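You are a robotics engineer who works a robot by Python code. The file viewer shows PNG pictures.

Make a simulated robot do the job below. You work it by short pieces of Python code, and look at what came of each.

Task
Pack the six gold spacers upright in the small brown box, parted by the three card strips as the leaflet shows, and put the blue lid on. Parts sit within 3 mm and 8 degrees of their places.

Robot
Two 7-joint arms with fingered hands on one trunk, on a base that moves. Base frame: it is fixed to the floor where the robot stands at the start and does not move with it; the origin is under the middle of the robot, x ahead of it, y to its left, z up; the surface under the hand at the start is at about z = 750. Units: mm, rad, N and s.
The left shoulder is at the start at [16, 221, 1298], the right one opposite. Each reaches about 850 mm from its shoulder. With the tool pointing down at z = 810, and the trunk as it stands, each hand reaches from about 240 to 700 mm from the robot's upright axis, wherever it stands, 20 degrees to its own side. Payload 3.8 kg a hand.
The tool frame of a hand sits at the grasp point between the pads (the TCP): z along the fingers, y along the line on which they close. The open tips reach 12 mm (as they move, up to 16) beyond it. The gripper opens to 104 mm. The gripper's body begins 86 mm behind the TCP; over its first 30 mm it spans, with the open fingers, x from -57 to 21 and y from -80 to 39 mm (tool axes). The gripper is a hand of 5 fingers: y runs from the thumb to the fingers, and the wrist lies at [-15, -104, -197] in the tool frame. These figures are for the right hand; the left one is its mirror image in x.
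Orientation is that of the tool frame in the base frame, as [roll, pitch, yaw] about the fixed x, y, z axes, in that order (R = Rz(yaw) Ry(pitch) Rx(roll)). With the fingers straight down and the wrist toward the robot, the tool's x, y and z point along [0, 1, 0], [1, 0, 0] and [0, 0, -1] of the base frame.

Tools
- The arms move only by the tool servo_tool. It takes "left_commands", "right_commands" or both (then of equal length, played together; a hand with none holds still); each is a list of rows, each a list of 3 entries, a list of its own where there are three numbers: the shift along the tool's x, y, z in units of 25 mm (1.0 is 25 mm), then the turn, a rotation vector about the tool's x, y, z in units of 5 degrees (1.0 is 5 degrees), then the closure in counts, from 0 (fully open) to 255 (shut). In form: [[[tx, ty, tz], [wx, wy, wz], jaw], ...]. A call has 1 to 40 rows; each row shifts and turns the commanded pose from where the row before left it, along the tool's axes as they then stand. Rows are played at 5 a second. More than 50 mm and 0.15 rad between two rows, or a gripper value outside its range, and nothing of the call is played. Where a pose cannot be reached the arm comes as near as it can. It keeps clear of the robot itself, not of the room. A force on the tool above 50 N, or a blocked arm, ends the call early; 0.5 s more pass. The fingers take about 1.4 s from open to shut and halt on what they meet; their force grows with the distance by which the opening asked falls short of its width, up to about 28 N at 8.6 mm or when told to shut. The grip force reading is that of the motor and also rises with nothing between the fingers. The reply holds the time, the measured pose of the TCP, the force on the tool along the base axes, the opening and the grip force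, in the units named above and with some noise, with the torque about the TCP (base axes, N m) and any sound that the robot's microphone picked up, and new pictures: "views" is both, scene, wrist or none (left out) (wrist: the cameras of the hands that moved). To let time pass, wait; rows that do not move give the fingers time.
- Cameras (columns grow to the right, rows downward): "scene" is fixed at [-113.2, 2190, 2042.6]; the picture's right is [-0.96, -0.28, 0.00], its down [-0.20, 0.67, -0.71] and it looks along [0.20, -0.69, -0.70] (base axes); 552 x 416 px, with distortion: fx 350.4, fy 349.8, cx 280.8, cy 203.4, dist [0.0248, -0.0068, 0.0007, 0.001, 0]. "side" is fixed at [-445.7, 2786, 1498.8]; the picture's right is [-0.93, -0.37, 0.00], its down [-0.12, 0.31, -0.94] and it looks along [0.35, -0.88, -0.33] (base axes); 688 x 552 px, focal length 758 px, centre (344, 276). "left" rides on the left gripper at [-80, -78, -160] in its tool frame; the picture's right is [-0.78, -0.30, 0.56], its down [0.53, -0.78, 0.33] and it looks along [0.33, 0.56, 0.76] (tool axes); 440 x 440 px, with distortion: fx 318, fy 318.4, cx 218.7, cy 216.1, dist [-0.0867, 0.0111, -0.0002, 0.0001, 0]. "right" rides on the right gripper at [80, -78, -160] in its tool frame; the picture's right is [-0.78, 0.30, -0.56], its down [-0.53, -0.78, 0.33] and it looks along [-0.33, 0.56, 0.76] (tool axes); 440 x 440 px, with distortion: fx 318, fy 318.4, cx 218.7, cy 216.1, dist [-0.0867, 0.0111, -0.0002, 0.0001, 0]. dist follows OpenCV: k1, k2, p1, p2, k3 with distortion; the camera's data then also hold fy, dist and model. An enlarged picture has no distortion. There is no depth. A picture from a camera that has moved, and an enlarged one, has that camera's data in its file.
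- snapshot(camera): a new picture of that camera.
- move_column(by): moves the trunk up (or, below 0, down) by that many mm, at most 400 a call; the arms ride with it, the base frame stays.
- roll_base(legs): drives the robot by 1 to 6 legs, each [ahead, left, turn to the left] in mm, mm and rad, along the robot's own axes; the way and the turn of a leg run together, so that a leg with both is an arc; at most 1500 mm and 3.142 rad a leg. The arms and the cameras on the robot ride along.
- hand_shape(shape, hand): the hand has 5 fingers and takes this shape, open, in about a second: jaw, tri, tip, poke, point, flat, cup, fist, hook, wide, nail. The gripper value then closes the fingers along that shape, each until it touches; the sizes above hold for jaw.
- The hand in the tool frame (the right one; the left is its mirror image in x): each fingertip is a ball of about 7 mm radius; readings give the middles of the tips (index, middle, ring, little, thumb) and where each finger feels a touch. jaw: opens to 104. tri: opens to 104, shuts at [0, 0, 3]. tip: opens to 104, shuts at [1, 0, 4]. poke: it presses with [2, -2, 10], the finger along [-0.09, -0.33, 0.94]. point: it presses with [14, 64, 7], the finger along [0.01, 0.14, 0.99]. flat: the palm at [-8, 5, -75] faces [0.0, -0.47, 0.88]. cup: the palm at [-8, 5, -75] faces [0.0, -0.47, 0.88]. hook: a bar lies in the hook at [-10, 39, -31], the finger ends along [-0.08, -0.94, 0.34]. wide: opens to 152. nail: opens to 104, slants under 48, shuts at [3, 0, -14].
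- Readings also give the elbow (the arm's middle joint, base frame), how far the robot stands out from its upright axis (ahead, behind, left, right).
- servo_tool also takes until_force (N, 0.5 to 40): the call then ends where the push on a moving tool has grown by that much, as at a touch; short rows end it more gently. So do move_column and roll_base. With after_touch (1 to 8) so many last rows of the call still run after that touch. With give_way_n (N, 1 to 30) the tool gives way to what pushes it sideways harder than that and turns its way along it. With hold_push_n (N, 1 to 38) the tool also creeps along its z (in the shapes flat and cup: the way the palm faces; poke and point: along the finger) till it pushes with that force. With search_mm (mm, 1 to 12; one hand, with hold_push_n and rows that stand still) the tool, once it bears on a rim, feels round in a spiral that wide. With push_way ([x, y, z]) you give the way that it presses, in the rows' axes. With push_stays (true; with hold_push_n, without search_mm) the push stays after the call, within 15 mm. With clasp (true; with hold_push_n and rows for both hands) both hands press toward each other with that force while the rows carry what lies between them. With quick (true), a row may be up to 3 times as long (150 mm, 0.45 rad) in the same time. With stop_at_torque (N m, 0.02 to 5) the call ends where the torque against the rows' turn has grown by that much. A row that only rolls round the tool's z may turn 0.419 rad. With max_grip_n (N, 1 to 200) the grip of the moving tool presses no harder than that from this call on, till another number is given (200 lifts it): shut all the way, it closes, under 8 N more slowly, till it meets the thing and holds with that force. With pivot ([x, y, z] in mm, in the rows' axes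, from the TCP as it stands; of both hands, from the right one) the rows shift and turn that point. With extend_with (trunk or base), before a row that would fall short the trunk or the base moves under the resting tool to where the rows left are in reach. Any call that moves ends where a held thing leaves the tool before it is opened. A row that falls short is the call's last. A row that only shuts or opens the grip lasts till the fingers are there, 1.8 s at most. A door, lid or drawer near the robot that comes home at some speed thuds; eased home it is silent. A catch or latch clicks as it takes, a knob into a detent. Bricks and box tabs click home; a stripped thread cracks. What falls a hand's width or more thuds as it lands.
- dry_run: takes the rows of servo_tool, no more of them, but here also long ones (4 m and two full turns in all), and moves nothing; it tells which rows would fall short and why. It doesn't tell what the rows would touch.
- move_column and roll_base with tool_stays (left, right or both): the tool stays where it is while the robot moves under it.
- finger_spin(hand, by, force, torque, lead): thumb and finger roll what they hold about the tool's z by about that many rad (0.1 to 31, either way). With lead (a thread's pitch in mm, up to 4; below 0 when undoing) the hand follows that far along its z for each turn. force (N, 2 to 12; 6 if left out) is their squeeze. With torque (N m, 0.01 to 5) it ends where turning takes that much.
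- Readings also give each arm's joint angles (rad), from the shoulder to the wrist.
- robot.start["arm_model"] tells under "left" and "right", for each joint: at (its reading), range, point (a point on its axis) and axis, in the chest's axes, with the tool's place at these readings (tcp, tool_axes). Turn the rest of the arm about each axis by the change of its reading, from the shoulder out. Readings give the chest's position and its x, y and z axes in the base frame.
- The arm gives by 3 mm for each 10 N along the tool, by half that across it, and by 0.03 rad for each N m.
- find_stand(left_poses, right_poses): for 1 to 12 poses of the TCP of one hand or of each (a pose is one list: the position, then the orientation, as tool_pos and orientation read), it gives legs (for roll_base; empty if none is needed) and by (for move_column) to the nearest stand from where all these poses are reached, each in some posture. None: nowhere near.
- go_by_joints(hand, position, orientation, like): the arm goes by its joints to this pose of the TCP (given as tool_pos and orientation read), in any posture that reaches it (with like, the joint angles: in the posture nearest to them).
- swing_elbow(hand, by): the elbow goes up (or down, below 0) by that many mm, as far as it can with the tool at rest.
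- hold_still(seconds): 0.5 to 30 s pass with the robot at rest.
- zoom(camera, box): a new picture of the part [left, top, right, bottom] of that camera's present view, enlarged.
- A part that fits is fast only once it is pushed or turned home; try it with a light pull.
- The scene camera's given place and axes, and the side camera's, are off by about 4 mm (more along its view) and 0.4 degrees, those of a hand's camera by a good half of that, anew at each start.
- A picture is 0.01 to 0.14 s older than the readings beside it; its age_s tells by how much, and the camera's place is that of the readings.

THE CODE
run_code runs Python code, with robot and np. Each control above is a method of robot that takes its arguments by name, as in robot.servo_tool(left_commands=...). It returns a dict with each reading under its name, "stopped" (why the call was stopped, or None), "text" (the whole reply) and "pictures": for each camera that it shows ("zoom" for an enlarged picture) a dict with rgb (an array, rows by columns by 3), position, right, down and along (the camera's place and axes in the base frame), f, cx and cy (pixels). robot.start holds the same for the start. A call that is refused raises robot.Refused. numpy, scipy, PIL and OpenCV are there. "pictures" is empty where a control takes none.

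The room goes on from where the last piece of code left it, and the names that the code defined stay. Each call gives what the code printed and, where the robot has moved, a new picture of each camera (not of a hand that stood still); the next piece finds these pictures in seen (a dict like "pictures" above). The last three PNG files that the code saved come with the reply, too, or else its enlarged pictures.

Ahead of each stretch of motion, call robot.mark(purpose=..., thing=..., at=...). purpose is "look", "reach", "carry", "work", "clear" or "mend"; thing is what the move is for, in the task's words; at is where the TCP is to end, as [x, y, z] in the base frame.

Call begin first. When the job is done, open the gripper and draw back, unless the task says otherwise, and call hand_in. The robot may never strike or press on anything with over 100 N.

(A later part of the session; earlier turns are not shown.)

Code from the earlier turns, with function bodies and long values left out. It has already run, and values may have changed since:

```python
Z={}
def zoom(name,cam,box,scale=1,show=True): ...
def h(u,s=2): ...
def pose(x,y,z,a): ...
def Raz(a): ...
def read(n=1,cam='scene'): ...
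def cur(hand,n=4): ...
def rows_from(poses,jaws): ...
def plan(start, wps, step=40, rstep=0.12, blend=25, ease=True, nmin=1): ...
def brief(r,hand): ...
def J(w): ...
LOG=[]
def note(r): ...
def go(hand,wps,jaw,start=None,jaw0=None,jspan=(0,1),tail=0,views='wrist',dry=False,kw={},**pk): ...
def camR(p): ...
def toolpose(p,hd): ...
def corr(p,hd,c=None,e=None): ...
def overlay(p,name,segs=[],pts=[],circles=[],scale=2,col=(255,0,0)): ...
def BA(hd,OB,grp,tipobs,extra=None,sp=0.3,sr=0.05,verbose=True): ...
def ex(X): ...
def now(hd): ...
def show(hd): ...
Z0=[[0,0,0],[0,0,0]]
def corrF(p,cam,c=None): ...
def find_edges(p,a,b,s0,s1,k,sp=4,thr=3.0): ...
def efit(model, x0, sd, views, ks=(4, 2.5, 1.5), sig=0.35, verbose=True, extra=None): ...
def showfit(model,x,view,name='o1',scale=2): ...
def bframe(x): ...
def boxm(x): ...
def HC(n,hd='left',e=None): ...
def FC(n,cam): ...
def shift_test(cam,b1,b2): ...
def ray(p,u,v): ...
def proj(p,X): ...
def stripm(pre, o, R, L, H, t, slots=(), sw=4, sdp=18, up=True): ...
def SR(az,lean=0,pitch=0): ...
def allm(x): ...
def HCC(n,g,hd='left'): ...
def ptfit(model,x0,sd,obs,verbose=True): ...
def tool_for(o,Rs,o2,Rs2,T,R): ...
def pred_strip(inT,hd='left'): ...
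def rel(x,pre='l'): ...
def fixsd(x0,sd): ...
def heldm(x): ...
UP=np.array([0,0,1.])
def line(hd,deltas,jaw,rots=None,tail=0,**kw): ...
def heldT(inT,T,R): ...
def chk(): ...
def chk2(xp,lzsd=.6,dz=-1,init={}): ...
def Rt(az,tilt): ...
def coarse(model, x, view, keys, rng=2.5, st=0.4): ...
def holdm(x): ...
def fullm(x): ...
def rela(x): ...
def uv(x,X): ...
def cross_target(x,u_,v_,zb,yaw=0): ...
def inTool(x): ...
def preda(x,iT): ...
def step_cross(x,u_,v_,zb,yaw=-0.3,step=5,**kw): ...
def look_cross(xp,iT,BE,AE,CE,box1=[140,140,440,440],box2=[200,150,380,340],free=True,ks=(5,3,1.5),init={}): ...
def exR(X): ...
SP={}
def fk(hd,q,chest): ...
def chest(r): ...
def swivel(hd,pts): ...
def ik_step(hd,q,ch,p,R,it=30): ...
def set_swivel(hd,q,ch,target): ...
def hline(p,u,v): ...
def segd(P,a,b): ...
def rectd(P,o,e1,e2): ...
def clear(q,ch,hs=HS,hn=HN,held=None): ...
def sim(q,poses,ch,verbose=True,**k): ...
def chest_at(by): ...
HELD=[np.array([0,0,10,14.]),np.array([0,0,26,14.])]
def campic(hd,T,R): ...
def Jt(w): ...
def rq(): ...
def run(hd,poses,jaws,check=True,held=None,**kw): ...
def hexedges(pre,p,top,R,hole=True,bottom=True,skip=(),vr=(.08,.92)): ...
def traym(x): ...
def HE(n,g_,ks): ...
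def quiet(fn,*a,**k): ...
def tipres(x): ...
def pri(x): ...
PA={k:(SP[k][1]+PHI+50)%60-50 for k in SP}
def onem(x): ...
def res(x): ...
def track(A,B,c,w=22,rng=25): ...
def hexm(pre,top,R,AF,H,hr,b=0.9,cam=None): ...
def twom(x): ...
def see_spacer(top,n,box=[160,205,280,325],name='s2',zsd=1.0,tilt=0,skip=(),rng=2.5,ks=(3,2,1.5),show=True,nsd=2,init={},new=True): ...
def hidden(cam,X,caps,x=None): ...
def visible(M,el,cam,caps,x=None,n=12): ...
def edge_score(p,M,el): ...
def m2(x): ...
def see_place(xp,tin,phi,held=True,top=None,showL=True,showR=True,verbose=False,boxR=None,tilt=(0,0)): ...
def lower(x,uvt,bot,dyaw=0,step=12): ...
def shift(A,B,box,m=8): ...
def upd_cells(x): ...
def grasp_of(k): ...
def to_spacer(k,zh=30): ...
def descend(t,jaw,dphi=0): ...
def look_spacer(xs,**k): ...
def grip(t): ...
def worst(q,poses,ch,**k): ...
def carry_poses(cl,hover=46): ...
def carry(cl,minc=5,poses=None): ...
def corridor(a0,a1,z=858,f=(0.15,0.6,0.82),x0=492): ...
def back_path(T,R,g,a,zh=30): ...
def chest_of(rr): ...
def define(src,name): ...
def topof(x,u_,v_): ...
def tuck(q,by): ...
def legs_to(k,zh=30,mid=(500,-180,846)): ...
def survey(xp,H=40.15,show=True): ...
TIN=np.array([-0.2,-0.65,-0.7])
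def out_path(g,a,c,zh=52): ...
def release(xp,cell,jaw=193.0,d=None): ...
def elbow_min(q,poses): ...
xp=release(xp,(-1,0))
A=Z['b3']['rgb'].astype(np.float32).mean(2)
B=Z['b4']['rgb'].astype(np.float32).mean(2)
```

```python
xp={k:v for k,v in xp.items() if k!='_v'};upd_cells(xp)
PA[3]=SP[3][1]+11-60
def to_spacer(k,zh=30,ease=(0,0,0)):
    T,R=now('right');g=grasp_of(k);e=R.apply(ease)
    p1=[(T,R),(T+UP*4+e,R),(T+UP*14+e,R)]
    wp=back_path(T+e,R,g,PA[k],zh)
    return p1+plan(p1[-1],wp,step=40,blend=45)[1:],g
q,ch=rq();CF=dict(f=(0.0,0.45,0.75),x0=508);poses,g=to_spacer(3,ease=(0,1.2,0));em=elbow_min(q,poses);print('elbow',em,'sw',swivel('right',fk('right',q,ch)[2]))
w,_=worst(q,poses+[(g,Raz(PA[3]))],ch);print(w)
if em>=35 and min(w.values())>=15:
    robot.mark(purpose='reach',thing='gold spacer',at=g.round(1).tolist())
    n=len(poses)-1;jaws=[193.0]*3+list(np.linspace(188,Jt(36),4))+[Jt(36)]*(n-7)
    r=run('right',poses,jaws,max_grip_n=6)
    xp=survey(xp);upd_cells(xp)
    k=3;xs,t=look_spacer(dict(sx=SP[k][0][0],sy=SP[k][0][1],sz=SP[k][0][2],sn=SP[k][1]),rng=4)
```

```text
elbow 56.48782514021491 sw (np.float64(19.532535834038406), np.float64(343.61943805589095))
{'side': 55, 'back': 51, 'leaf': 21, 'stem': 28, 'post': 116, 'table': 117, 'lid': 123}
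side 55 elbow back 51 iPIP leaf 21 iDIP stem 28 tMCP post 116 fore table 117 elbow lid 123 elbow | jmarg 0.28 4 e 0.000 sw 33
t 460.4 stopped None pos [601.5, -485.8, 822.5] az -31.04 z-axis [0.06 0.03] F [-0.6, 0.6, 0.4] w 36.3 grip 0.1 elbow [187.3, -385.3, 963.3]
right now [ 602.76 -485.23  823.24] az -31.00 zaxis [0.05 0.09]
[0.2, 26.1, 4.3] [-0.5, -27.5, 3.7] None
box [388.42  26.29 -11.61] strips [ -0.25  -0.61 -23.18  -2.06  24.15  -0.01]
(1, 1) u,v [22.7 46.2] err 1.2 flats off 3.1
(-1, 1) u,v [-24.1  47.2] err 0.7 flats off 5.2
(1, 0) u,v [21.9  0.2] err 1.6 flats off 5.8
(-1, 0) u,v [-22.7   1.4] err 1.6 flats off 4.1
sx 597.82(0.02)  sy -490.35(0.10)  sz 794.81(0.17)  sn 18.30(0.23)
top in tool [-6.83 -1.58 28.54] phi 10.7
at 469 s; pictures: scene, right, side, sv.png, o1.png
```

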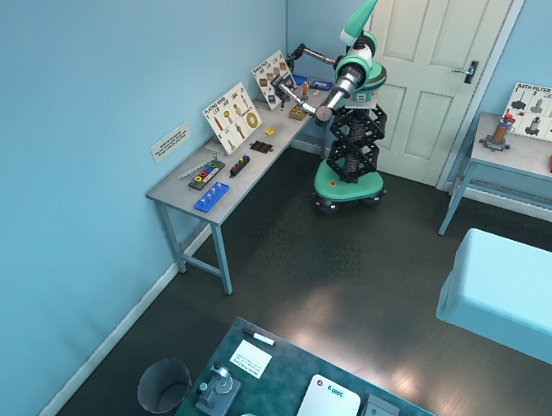

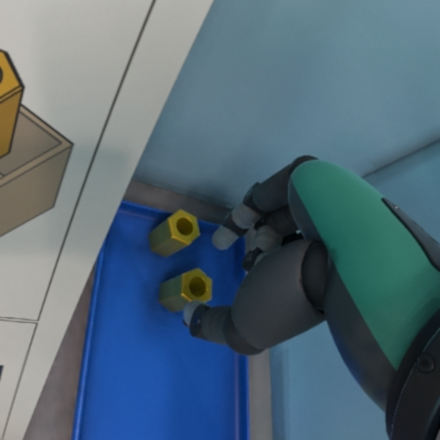

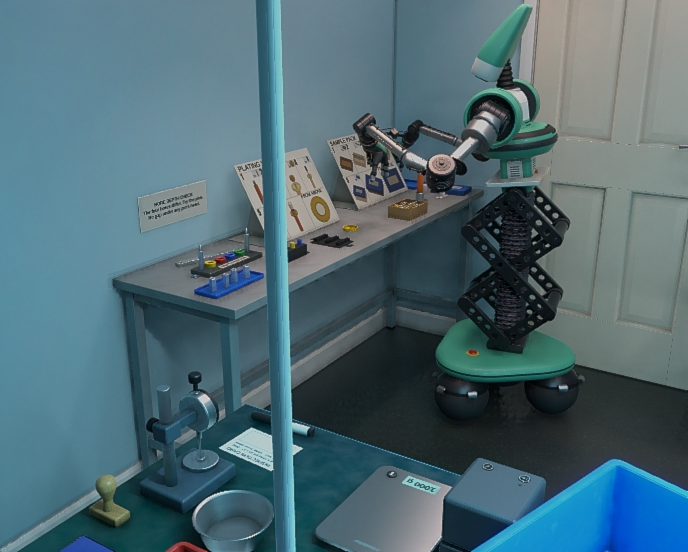

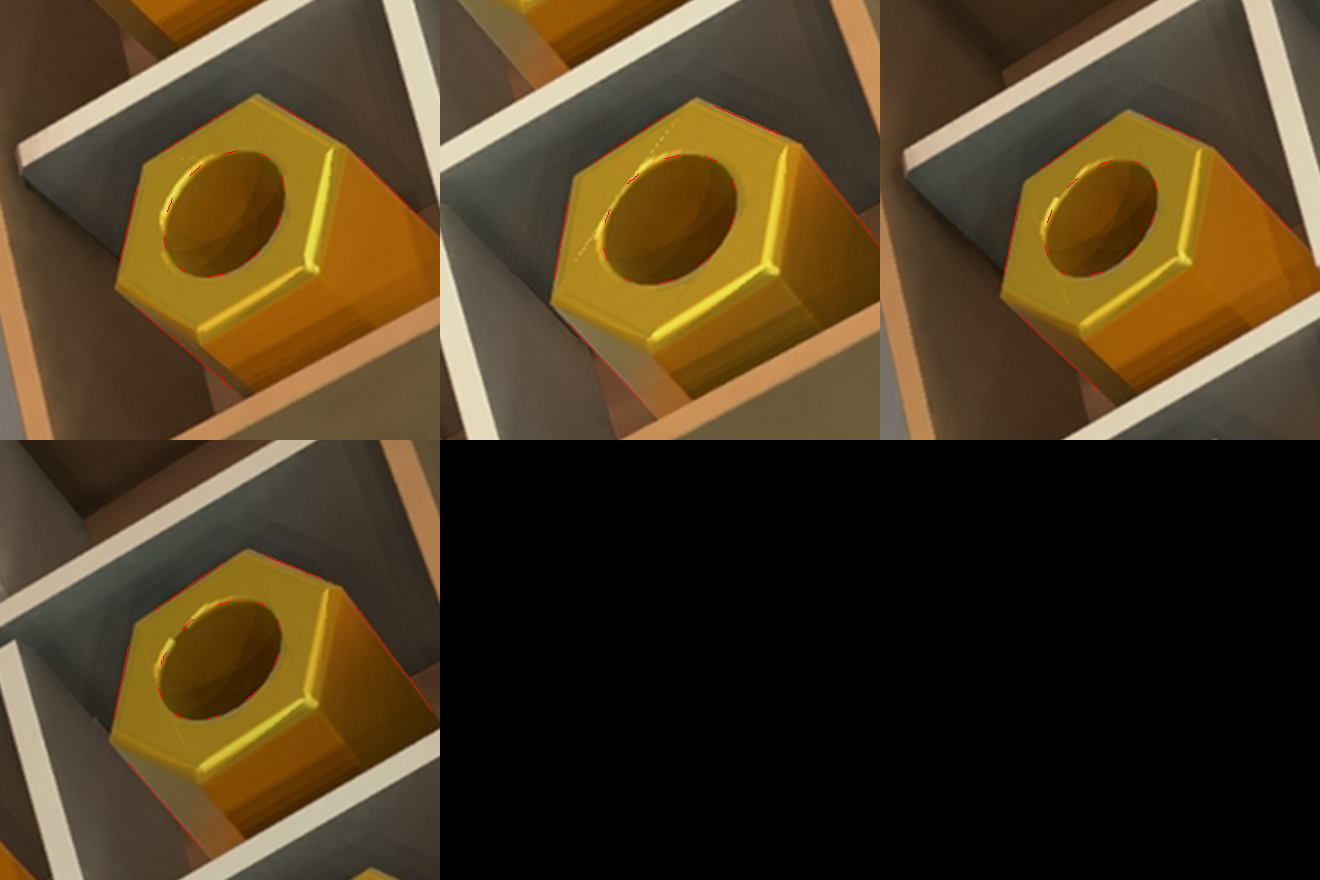

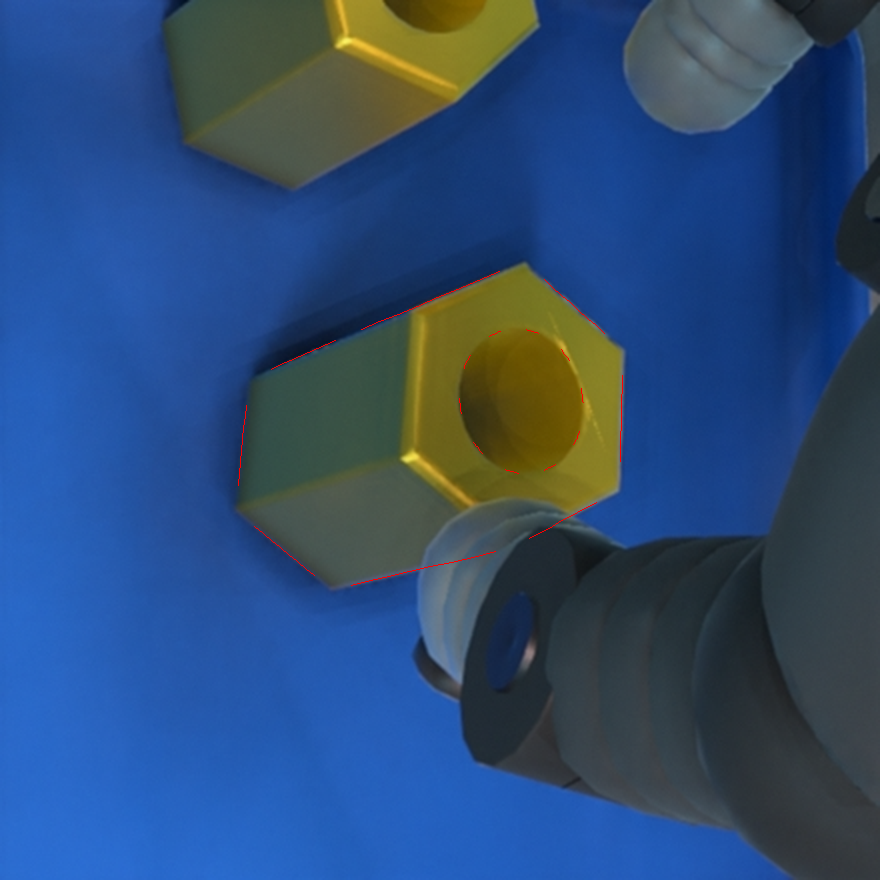

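```python
r=descend(t-np.array([0,0,0.0]),Jt(36),dphi=0)
xs,t=look_spacer(xs,rng=3)
```

```text
t 473.6 stopped None pos [597.4, -493.4, 796.1] az -31.04 z-axis [0.06 0.03] F [-0.1, -0.2, 0.3] w 36.3 grip 0.1 elbow [177.7, -384.8, 956.6]
right now [ 597.24 -492.63  794.39] az -31.06 zaxis [0.19 0.1 ]
[0.2, 26.1, 4.3] [-0.5, -27.5, 3.7] None
sx 596.78(0.02)  sy -490.10(0.08)  sz 794.83(0.12)  sn 17.64(0.20)
top in tool [ 1.93 -1.68 -0.34] phi 11.3
at 475 s; pictures: scene, right, side, o1.png
```

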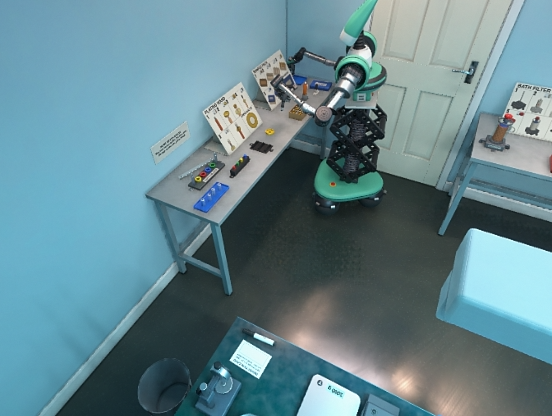

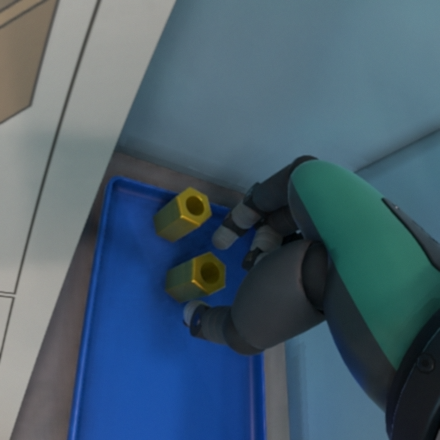

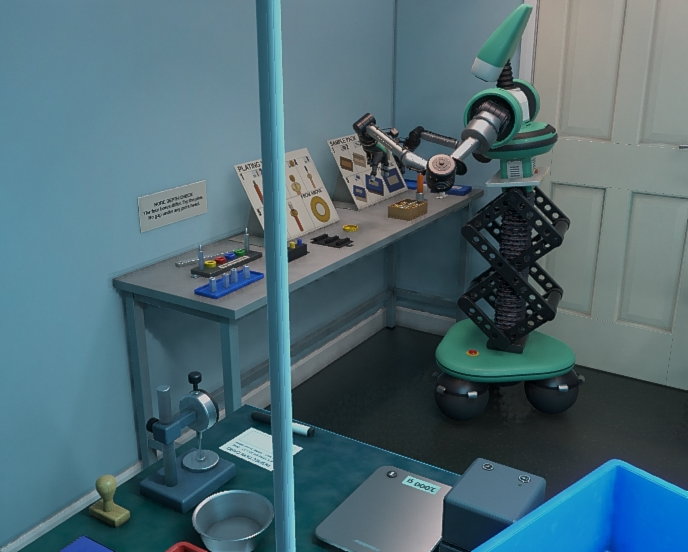

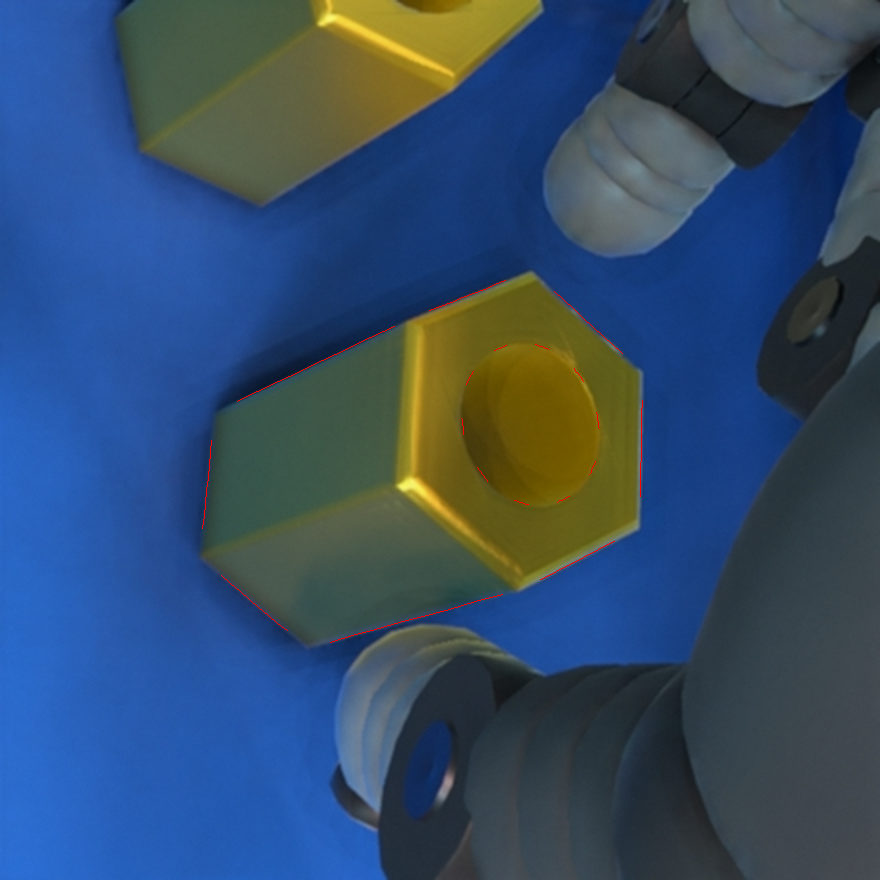

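```python
y,_=look_spacer(dict(sx=SP[1][0][0],sy=SP[1][0][1],sz=794.7,sn=SP[1][1]),rng=3,show=False,zsd=.2);print(SP[1])
SP[1]=((SP[1][0]+np.array([y['sx'],y['sy'],794.7]))/2,(y['sn']+SP[1][1])/2)
zoom('wall','right',[90,110,290,310],2)
d=(np.array(t)-TIN)*np.array([.85,.7,1])
r=note(robot.servo_tool(right_commands=[[[float(x) for x in d/25],[0,0,0],Jt(32)],Z0+[Jt(28)],Z0+[255.0]],max_grip_n=6,views='none'));brief(r,'right');print(r['right_fingertips'][0],r['right_fingertips'][4],r.get('right_touch'))
xs,t=look_spacer(dict(xs,sn=xs['sn']+2),skip=('v3',),tilt=1,nsd=4)
q,ch=rq();CF=dict(f=(0.0,0.5,0.8),x0=503);ps,c=carry_poses((1,-1));sim(q,ps,ch,held=HELD);print(elbow_min(q,ps))
```

```text
sx 640.55(0.04)  sy -485.85(0.06)  sz 794.74(0.10)  sn 36.39(0.21)
top in tool [28.24 33.57 -0.1 ] phi -7.5
(array([ 640.12, -485.33,  794.7 ]), np.float64(36.781356408285255))
t 481.1 stopped None pos [597.6, -492.2, 795.8] az -31.04 z-axis [ 0.16 -0.03] F [0.6, 0.1, -0.7] w 23.8 grip 6.2 elbow [177.7, -384.8, 956.6]
[0.7, 18.2, 2.9] [-0.4, -18.5, 3.0] [[0.0, 12.9, 3.4], None, None, None, [-0.1, -13.1, 2.9]]
sx 597.58(0.03)  sy -492.13(0.11)  sz 795.63(0.16)  sn 20.26(0.23)  sl 0.81(0.08)  sp 0.75(0.08)
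top in tool [ 0.59 -0.22 -0.22] phi 8.6
side 50 elbow back 50 iPIP leaf 30 iDIP stem 34 tMCP post 117 fore table 119 elbow lid 123 elbow | jmarg 0.27 4 e 0.000 sw 26
51.39183007548826
at 484 s; pictures: scene, right, side, wall.png, o1.png
```

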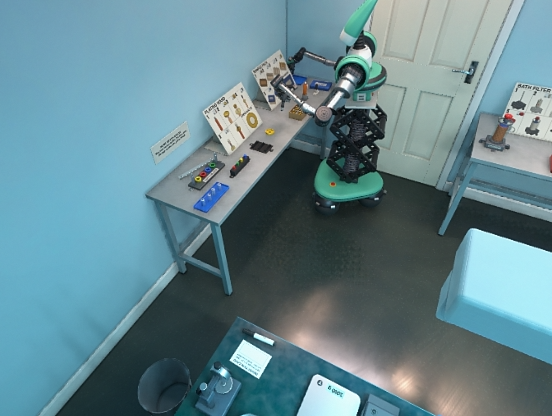

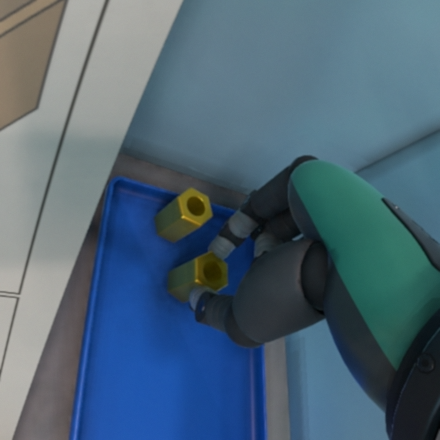

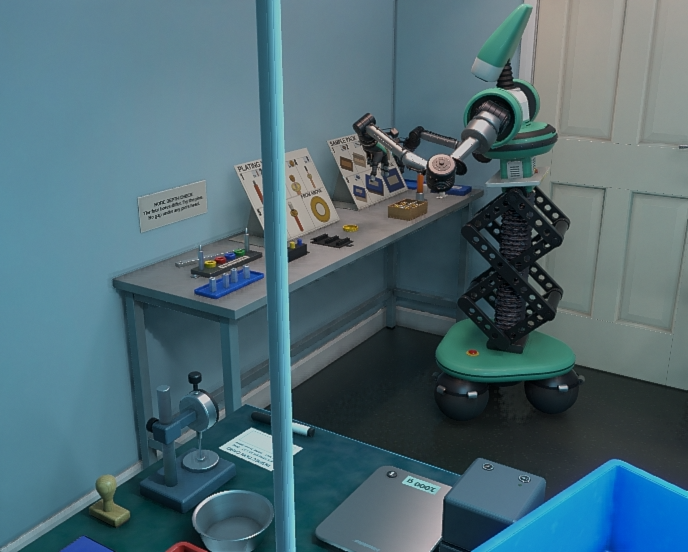

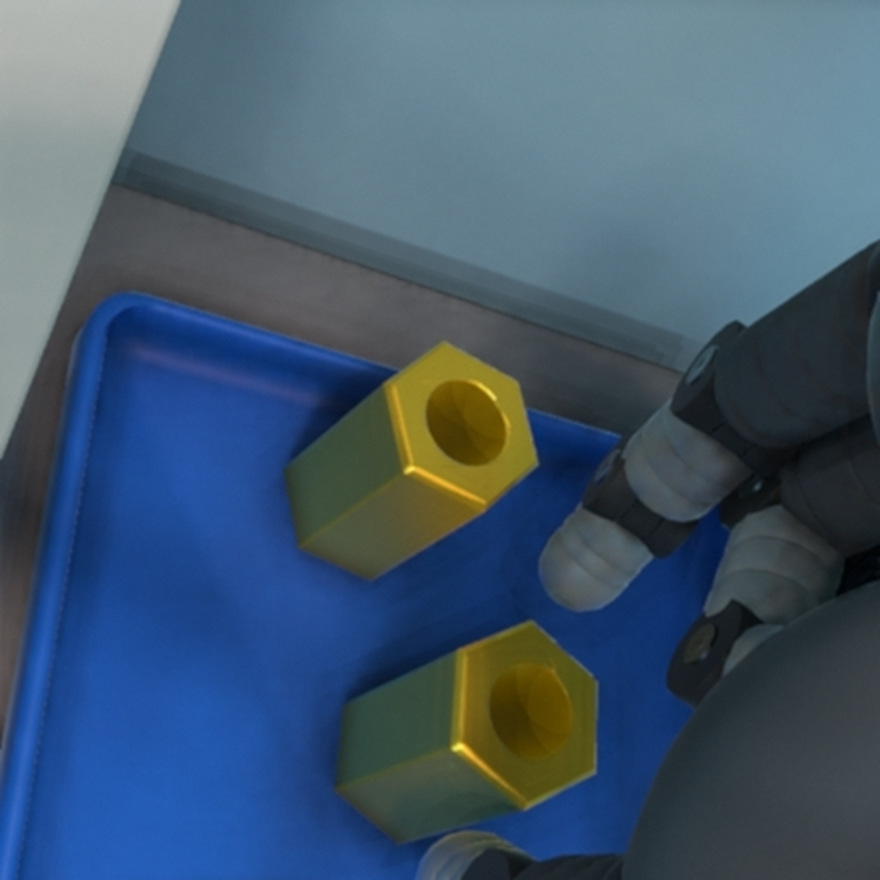

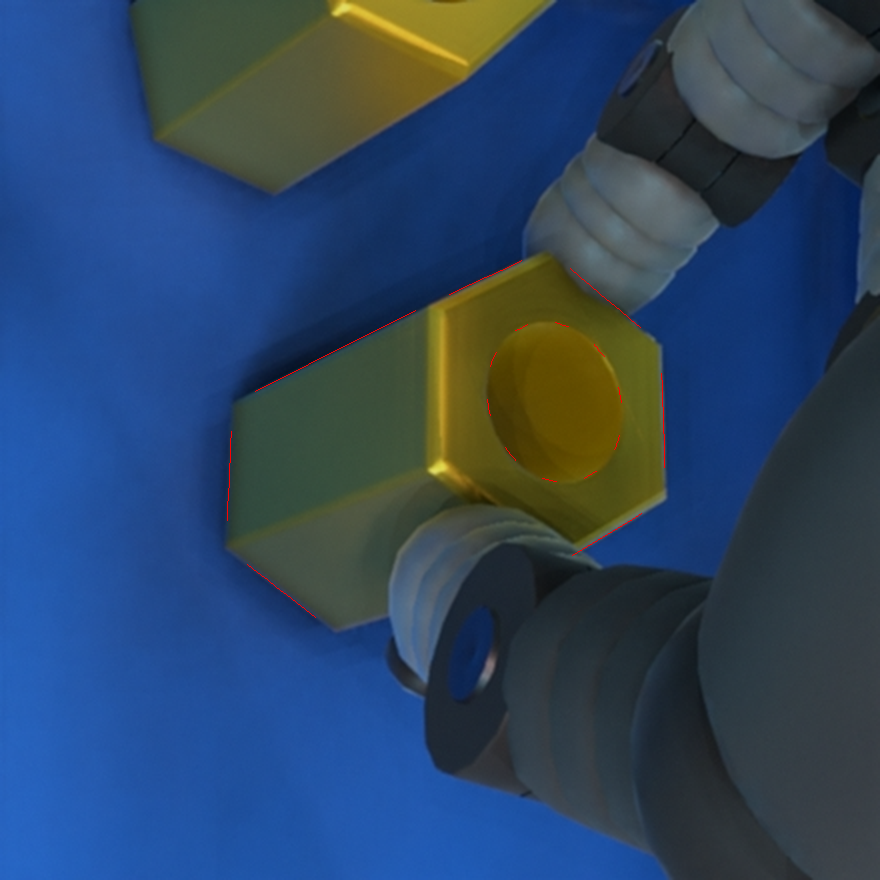

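```python
r=note(robot.hold_still(seconds=0.5));brief(r,'right');print(r['right_fingertips'],r.get('right_touch'))
zoom('g5','right',[165,215,285,335],2);
```

```text
t 486.3 stopped None pos [597.7, -492.2, 795.8] az -31.04 z-axis [ 0.16 -0.03] F [0.7, -0.7, 0.6] w 22.4 grip 6.0 elbow [177.7, -384.8, 956.6]
[[-0.3, 17.4, 3.8], [-8.9, -2.6, -59.1], [-24.5, -4.4, -64.9], [-37.1, -5.0, -70.8], [-0.2, -17.3, 1.4]] [[1.7, 13.2, 3.5], None, None, None, [-0.6, -11.4, 3.4]]
at 487 s; pictures: scene, side, g5.png
```

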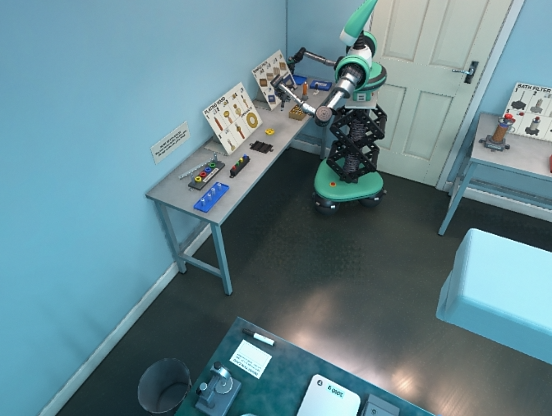

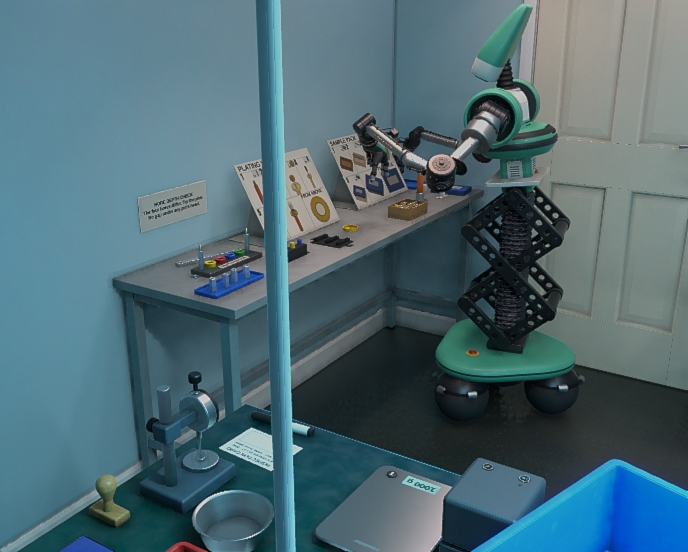

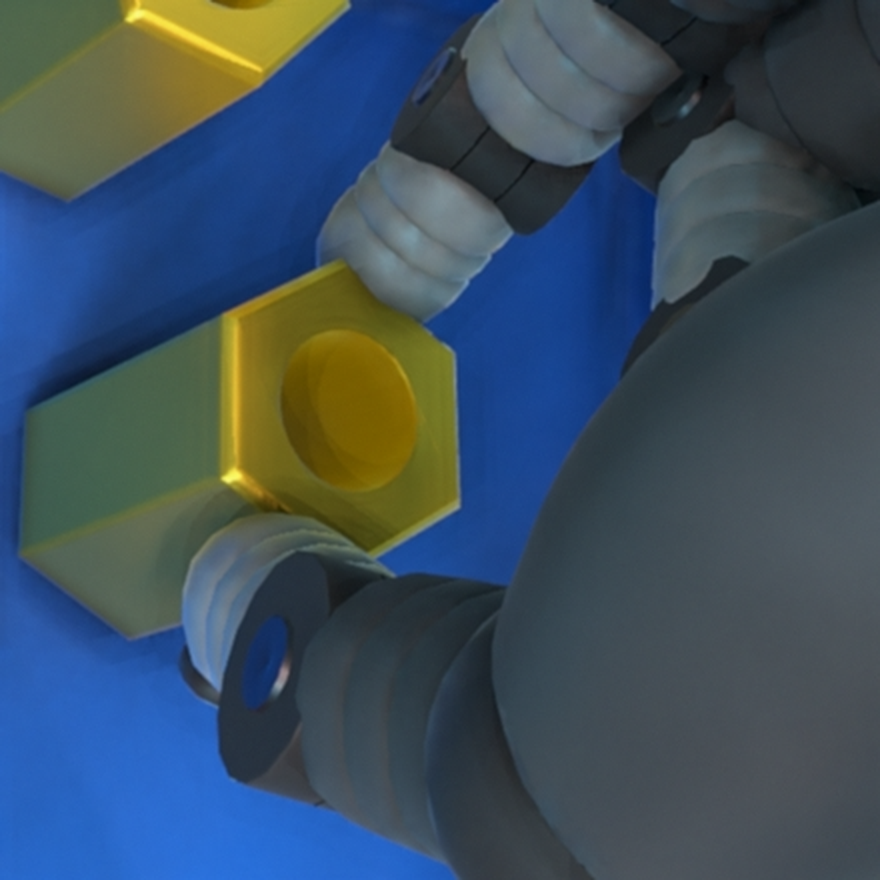

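```python
AZP=23.5
r=carry((1,-1),minc=15)
if r: xp=see_place(xp,t,7.5)
```

```text
side 50 elbow back 51 iPIP leaf 30 iDIP stem 33 tMCP post 117 fore table 119 elbow lid 122 elbow | jmarg 0.27 4 e 0.000 sw 26
t 494.4 stopped None pos [398.3, -23.2, 844.6] az 23.68 z-axis [-0.47 -0.02] F [0.1, 0.0, -1.1] w 20.3 grip 5.9 elbow [126.7, -307.3, 893.1]
right now [399.31 -24.93 843.77] az 23.68 zaxis [-0.39 -0.1 ]
[-0.3, 17.4, 3.8] [0.2, -18.3, 3.1] [[0.7, 11.8, 4.5], None, None, None, [-1.2, -12.0, 4.2]]
right only top [ 19.67 -45.13  88.97] bottom [ 19.42 -46.15  49.49] flats off leaflet -2.2 tilt 1.0 -1.1
both top [ 20.27 -45.3   88.07] bottom [ 19.89 -46.19  48.58] flats off leaflet -1.8 tilt 1.1 -0.9
box [388.5   26.32 -11.61] R off [0.32 2.48 0.37] strips [ -0.27  -0.61 -23.17  -2.07  24.16  -0.02] tin [ 0.47 -0.3   1.47] phi 7.1
at 499 s; pictures: scene, right, side, o1.png, o2.png
```

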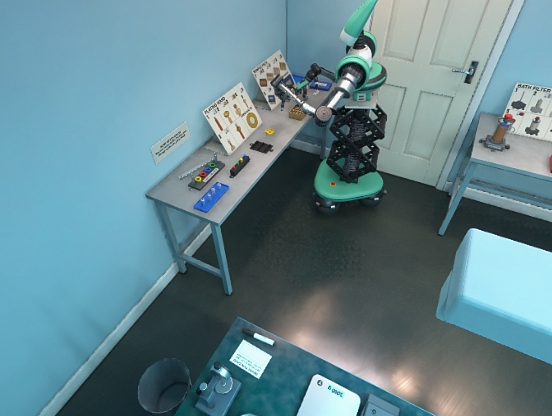

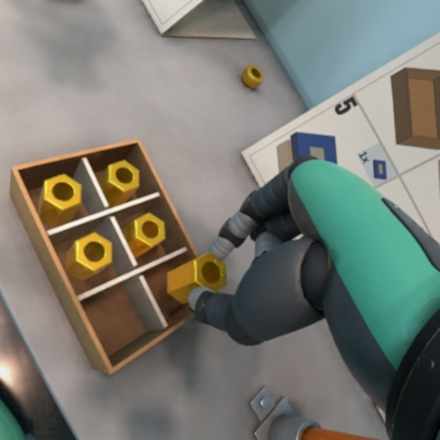

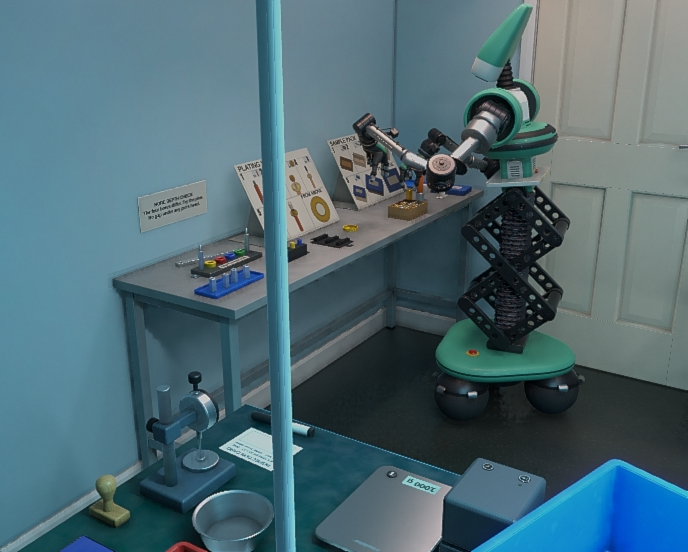

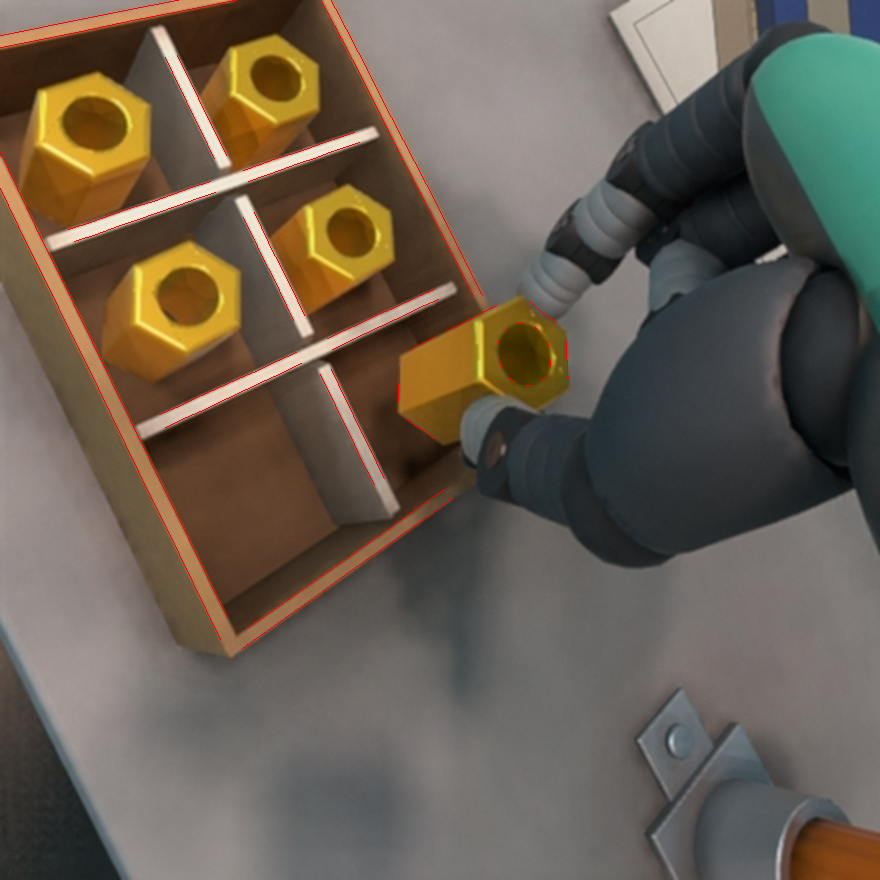

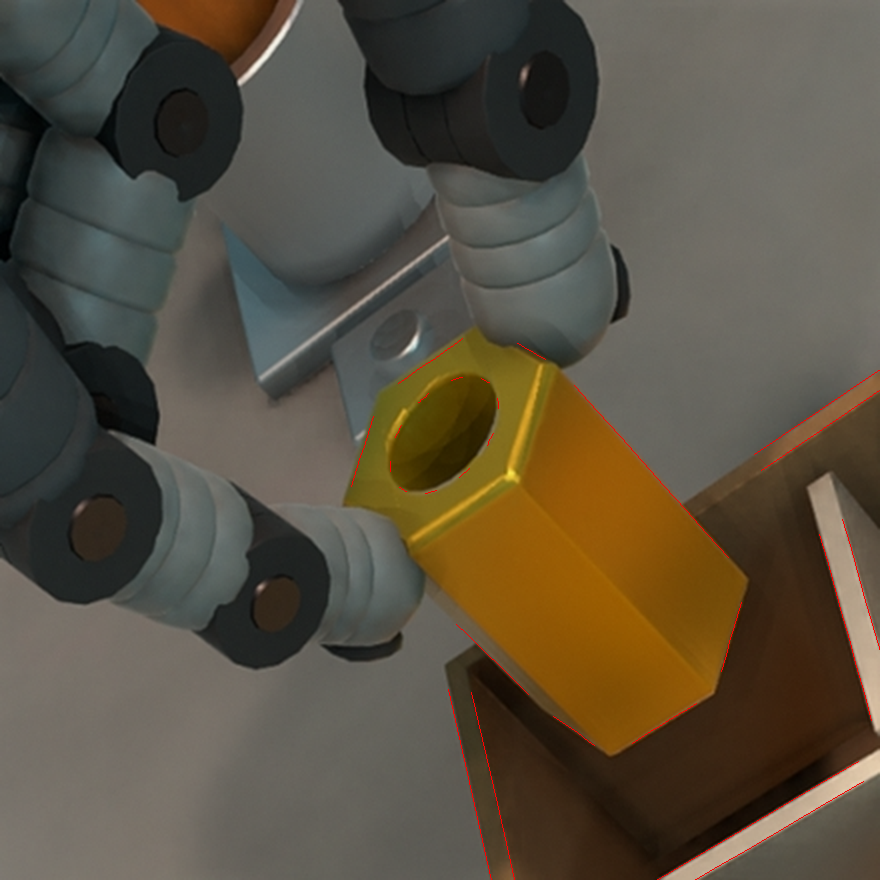

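```python
r=lower(xp,(22.9,-47.0),10.5,dyaw=-0.3)
xp=see_place(xp,xp['tin'],xp['phi'])
```

```text
t 503.4 stopped None pos [405.1, -25.5, 804.7] az 23.67 z-axis [ 0.05 -0.04] F [-1.0, 0.0, -1.1] w 20.3 grip 6.2 elbow [111.8, -313.7, 891.5]
right now [404.57 -26.76 806.15] az 23.62 zaxis [-0.03 -0.  ]
[-0.3, 17.4, 3.8] [0.2, -18.3, 3.1] [[-0.5, 12.5, 4.4], None, None, None, [-0.1, -12.5, 3.0]]
right only top [ 27.54 -47.07  49.85] bottom [ 27.35 -47.02  10.35] flats off leaflet -0.8 tilt 0.2 0.2
both top [ 27.9  -46.73  50.06] bottom [ 27.17 -47.02  10.57] flats off leaflet -1.3 tilt 1.1 0.1
box [388.5   26.31 -11.6 ] R off [ 2.03  1.91 -0.27] strips [ -0.27  -0.62 -23.15  -2.06  24.17  -0.03] tin [-0.12 -0.28  1.24] phi 6.5
at 508 s; pictures: scene, right, side, o1.png, o2.png
```

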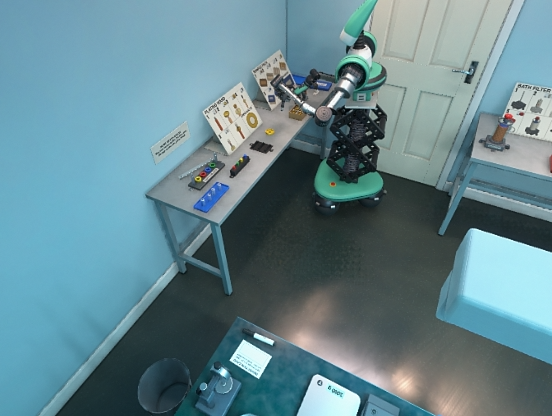

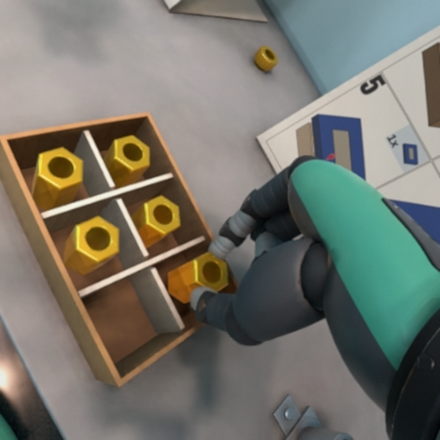

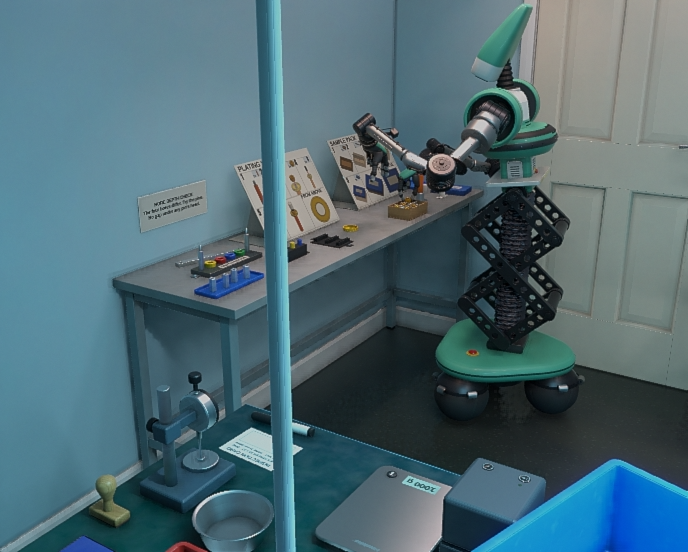

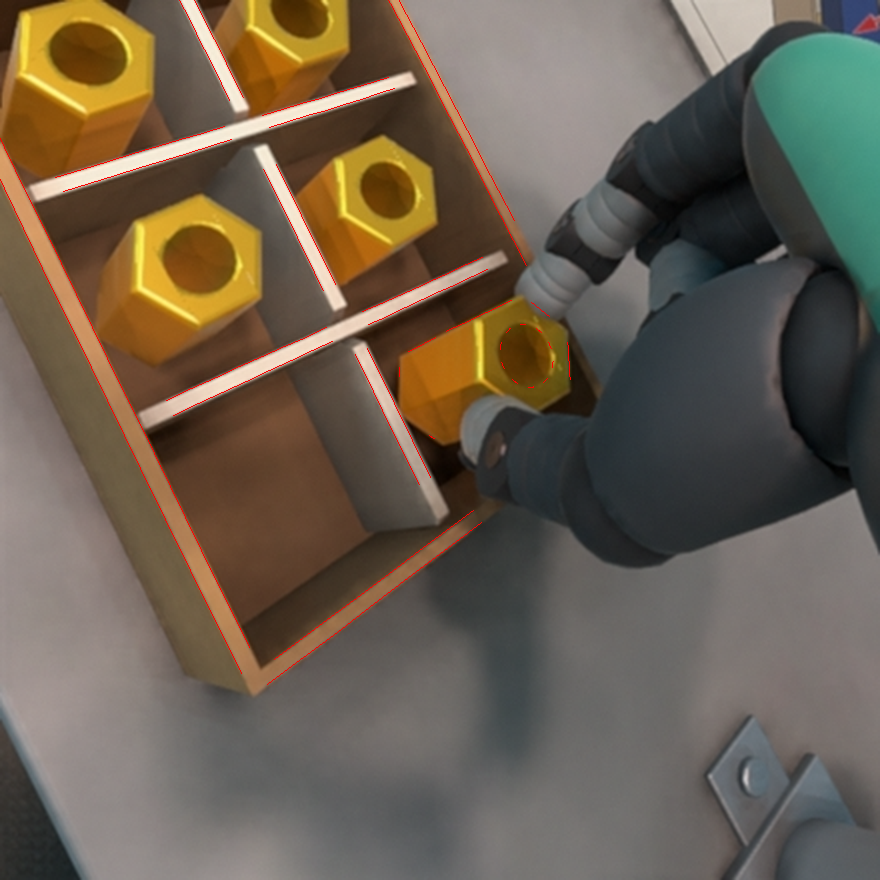

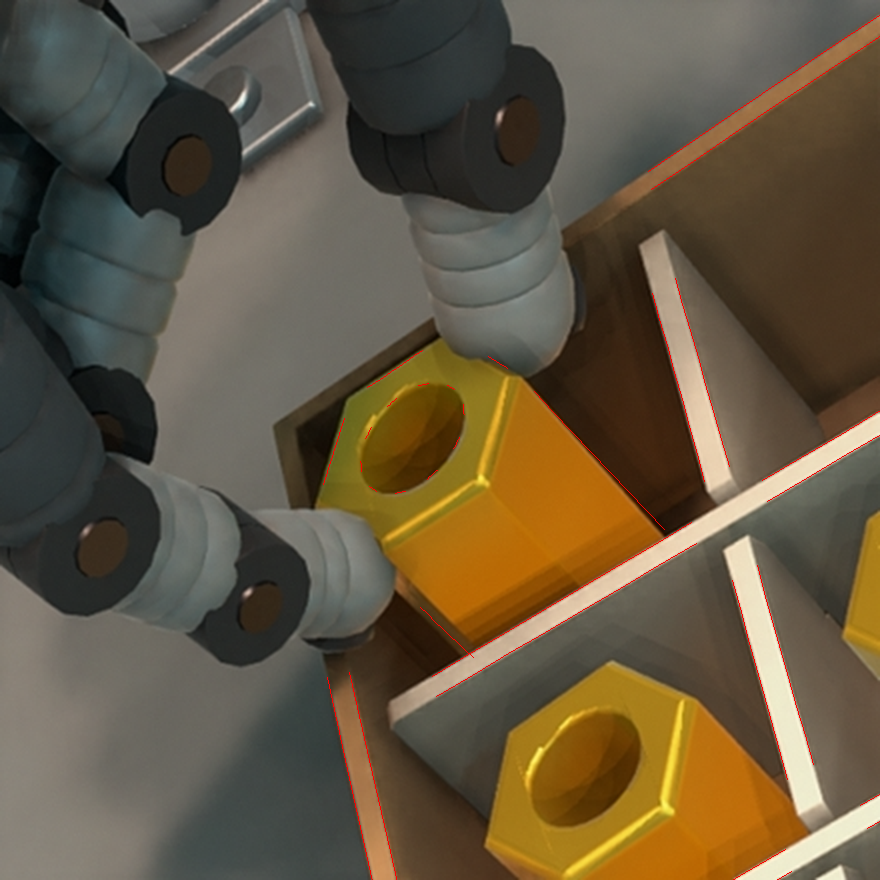

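```python
c,u,v=bframe(xp)
d=u*(23.3-xp['mid'][0])*0.92+v*(-47.1-xp['mid'][1])
r=line('right',[d*0.6,d*0.4-UP*1.0,-UP*1.5],255,tail=1,until_force=3)
xp=see_place(xp,xp['tin'],xp['phi'],showR=False)
```

```text
t 511.4 stopped None pos [399.9, -25.2, 803.7] az 23.67 z-axis [ 0.05 -0.04] F [-0.8, 0.7, -1.2] w 22.0 grip 6.1 elbow [109.6, -314.8, 891.8]
right now [400.06 -25.46 804.37] az 23.63 zaxis [ 0.03 -0.01]
right only top [ 23.54 -45.47  47.8 ] bottom [ 24.49 -46.53   8.33] flats off leaflet -0.8 tilt -0.5 -2.0
both top [ 22.97 -45.49  48.44] bottom [ 23.02 -46.51   8.95] flats off leaflet -0.4 tilt 0.7 -1.3
box [388.51  26.33 -11.6 ] R off [ 1.97  2.07 -0.64] strips [ -0.27  -0.62 -23.15  -2.06  24.17  -0.03] tin [0.56 0.04 0.6 ] phi 5.6
at 516 s; pictures: scene, right, side, o2.png
```

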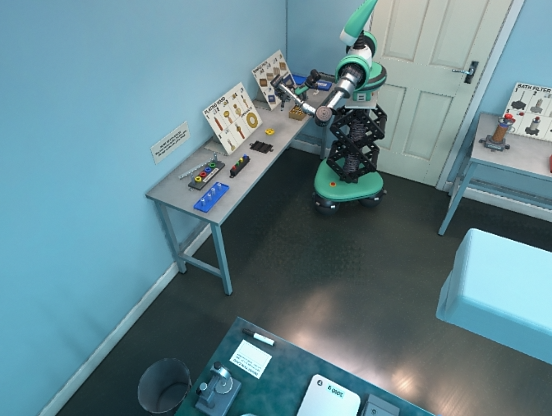

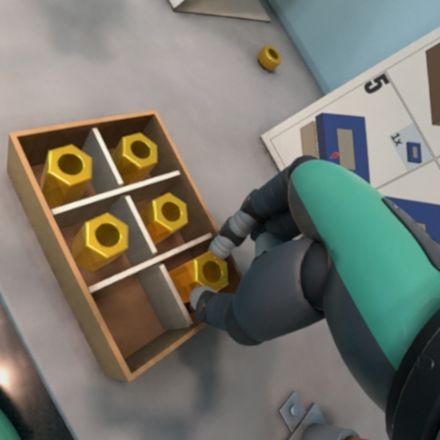

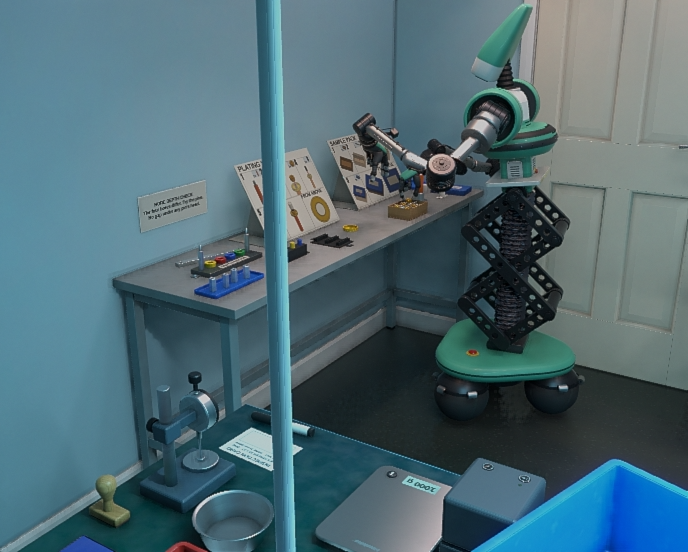

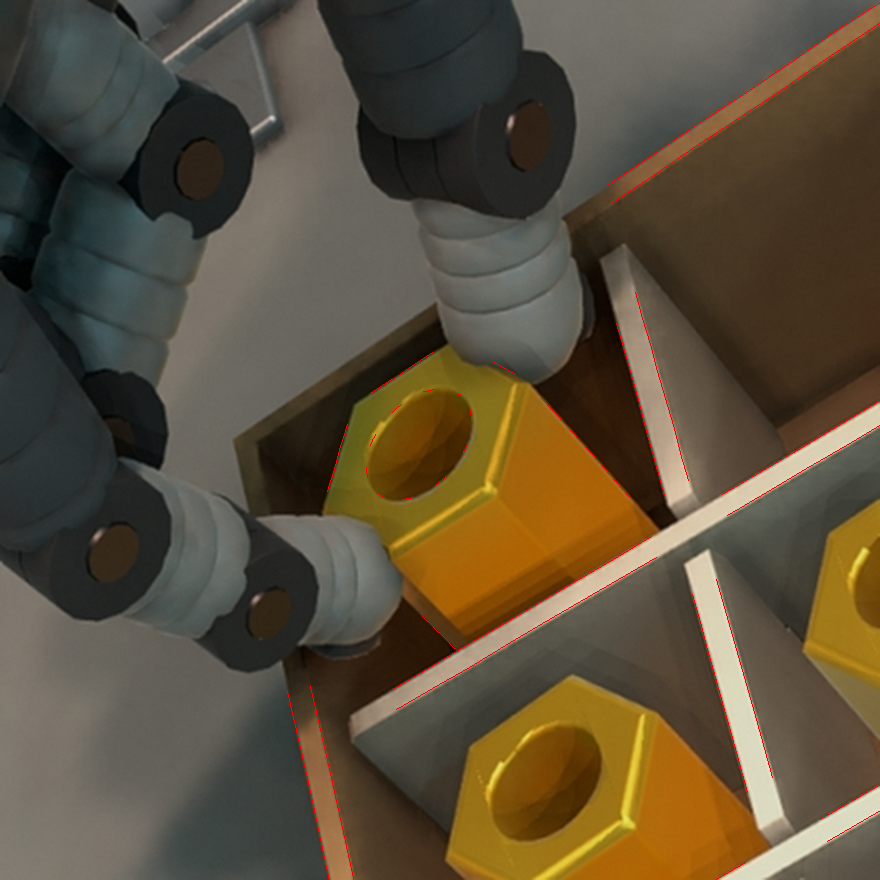

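```python
xp=release(xp,(1,-1),d=(0.4,-1.7,-0.3))
```

```text
t 519.5 stopped None pos [400.0, -25.1, 803.5] az 23.67 z-axis [ 0.05 -0.04] F [0.3, -0.5, 0.1] w 24.7 grip 0.0 elbow [109.6, -314.8, 891.8]
[0.7, 19.2, 4.2] [0.6, -18.6, 3.0] None
right only top [ 24.27 -45.83  39.5 ] bottom [ 24.27 -45.83   0.  ] flats off leaflet 1.5 tilt 0.0 0.0
both top [ 23.61 -46.02  40.08] bottom [ 23.61 -46.02   0.58] flats off leaflet 4.0 tilt 0.0 0.0
box [388.52  26.33 -11.56] R off [ 1.92  2.1  -0.74] strips [ -0.28  -0.66 -23.2   -2.09  24.13  -0.05] tin [-0.21  0.11  8.58] phi 1.2
{(1, 1): (22.7, 46.2, 3.1), (-1, 1): (-24.1, 47.2, 5.2), (1, 0): (21.9, 0.2, 5.8), (-1, 0): (-22.7, 1.4, 4.1), (1, -1): (23.6, -46.0, 4.0)}
at 523 s; pictures: scene, right, side, o1.png, o2.png
```

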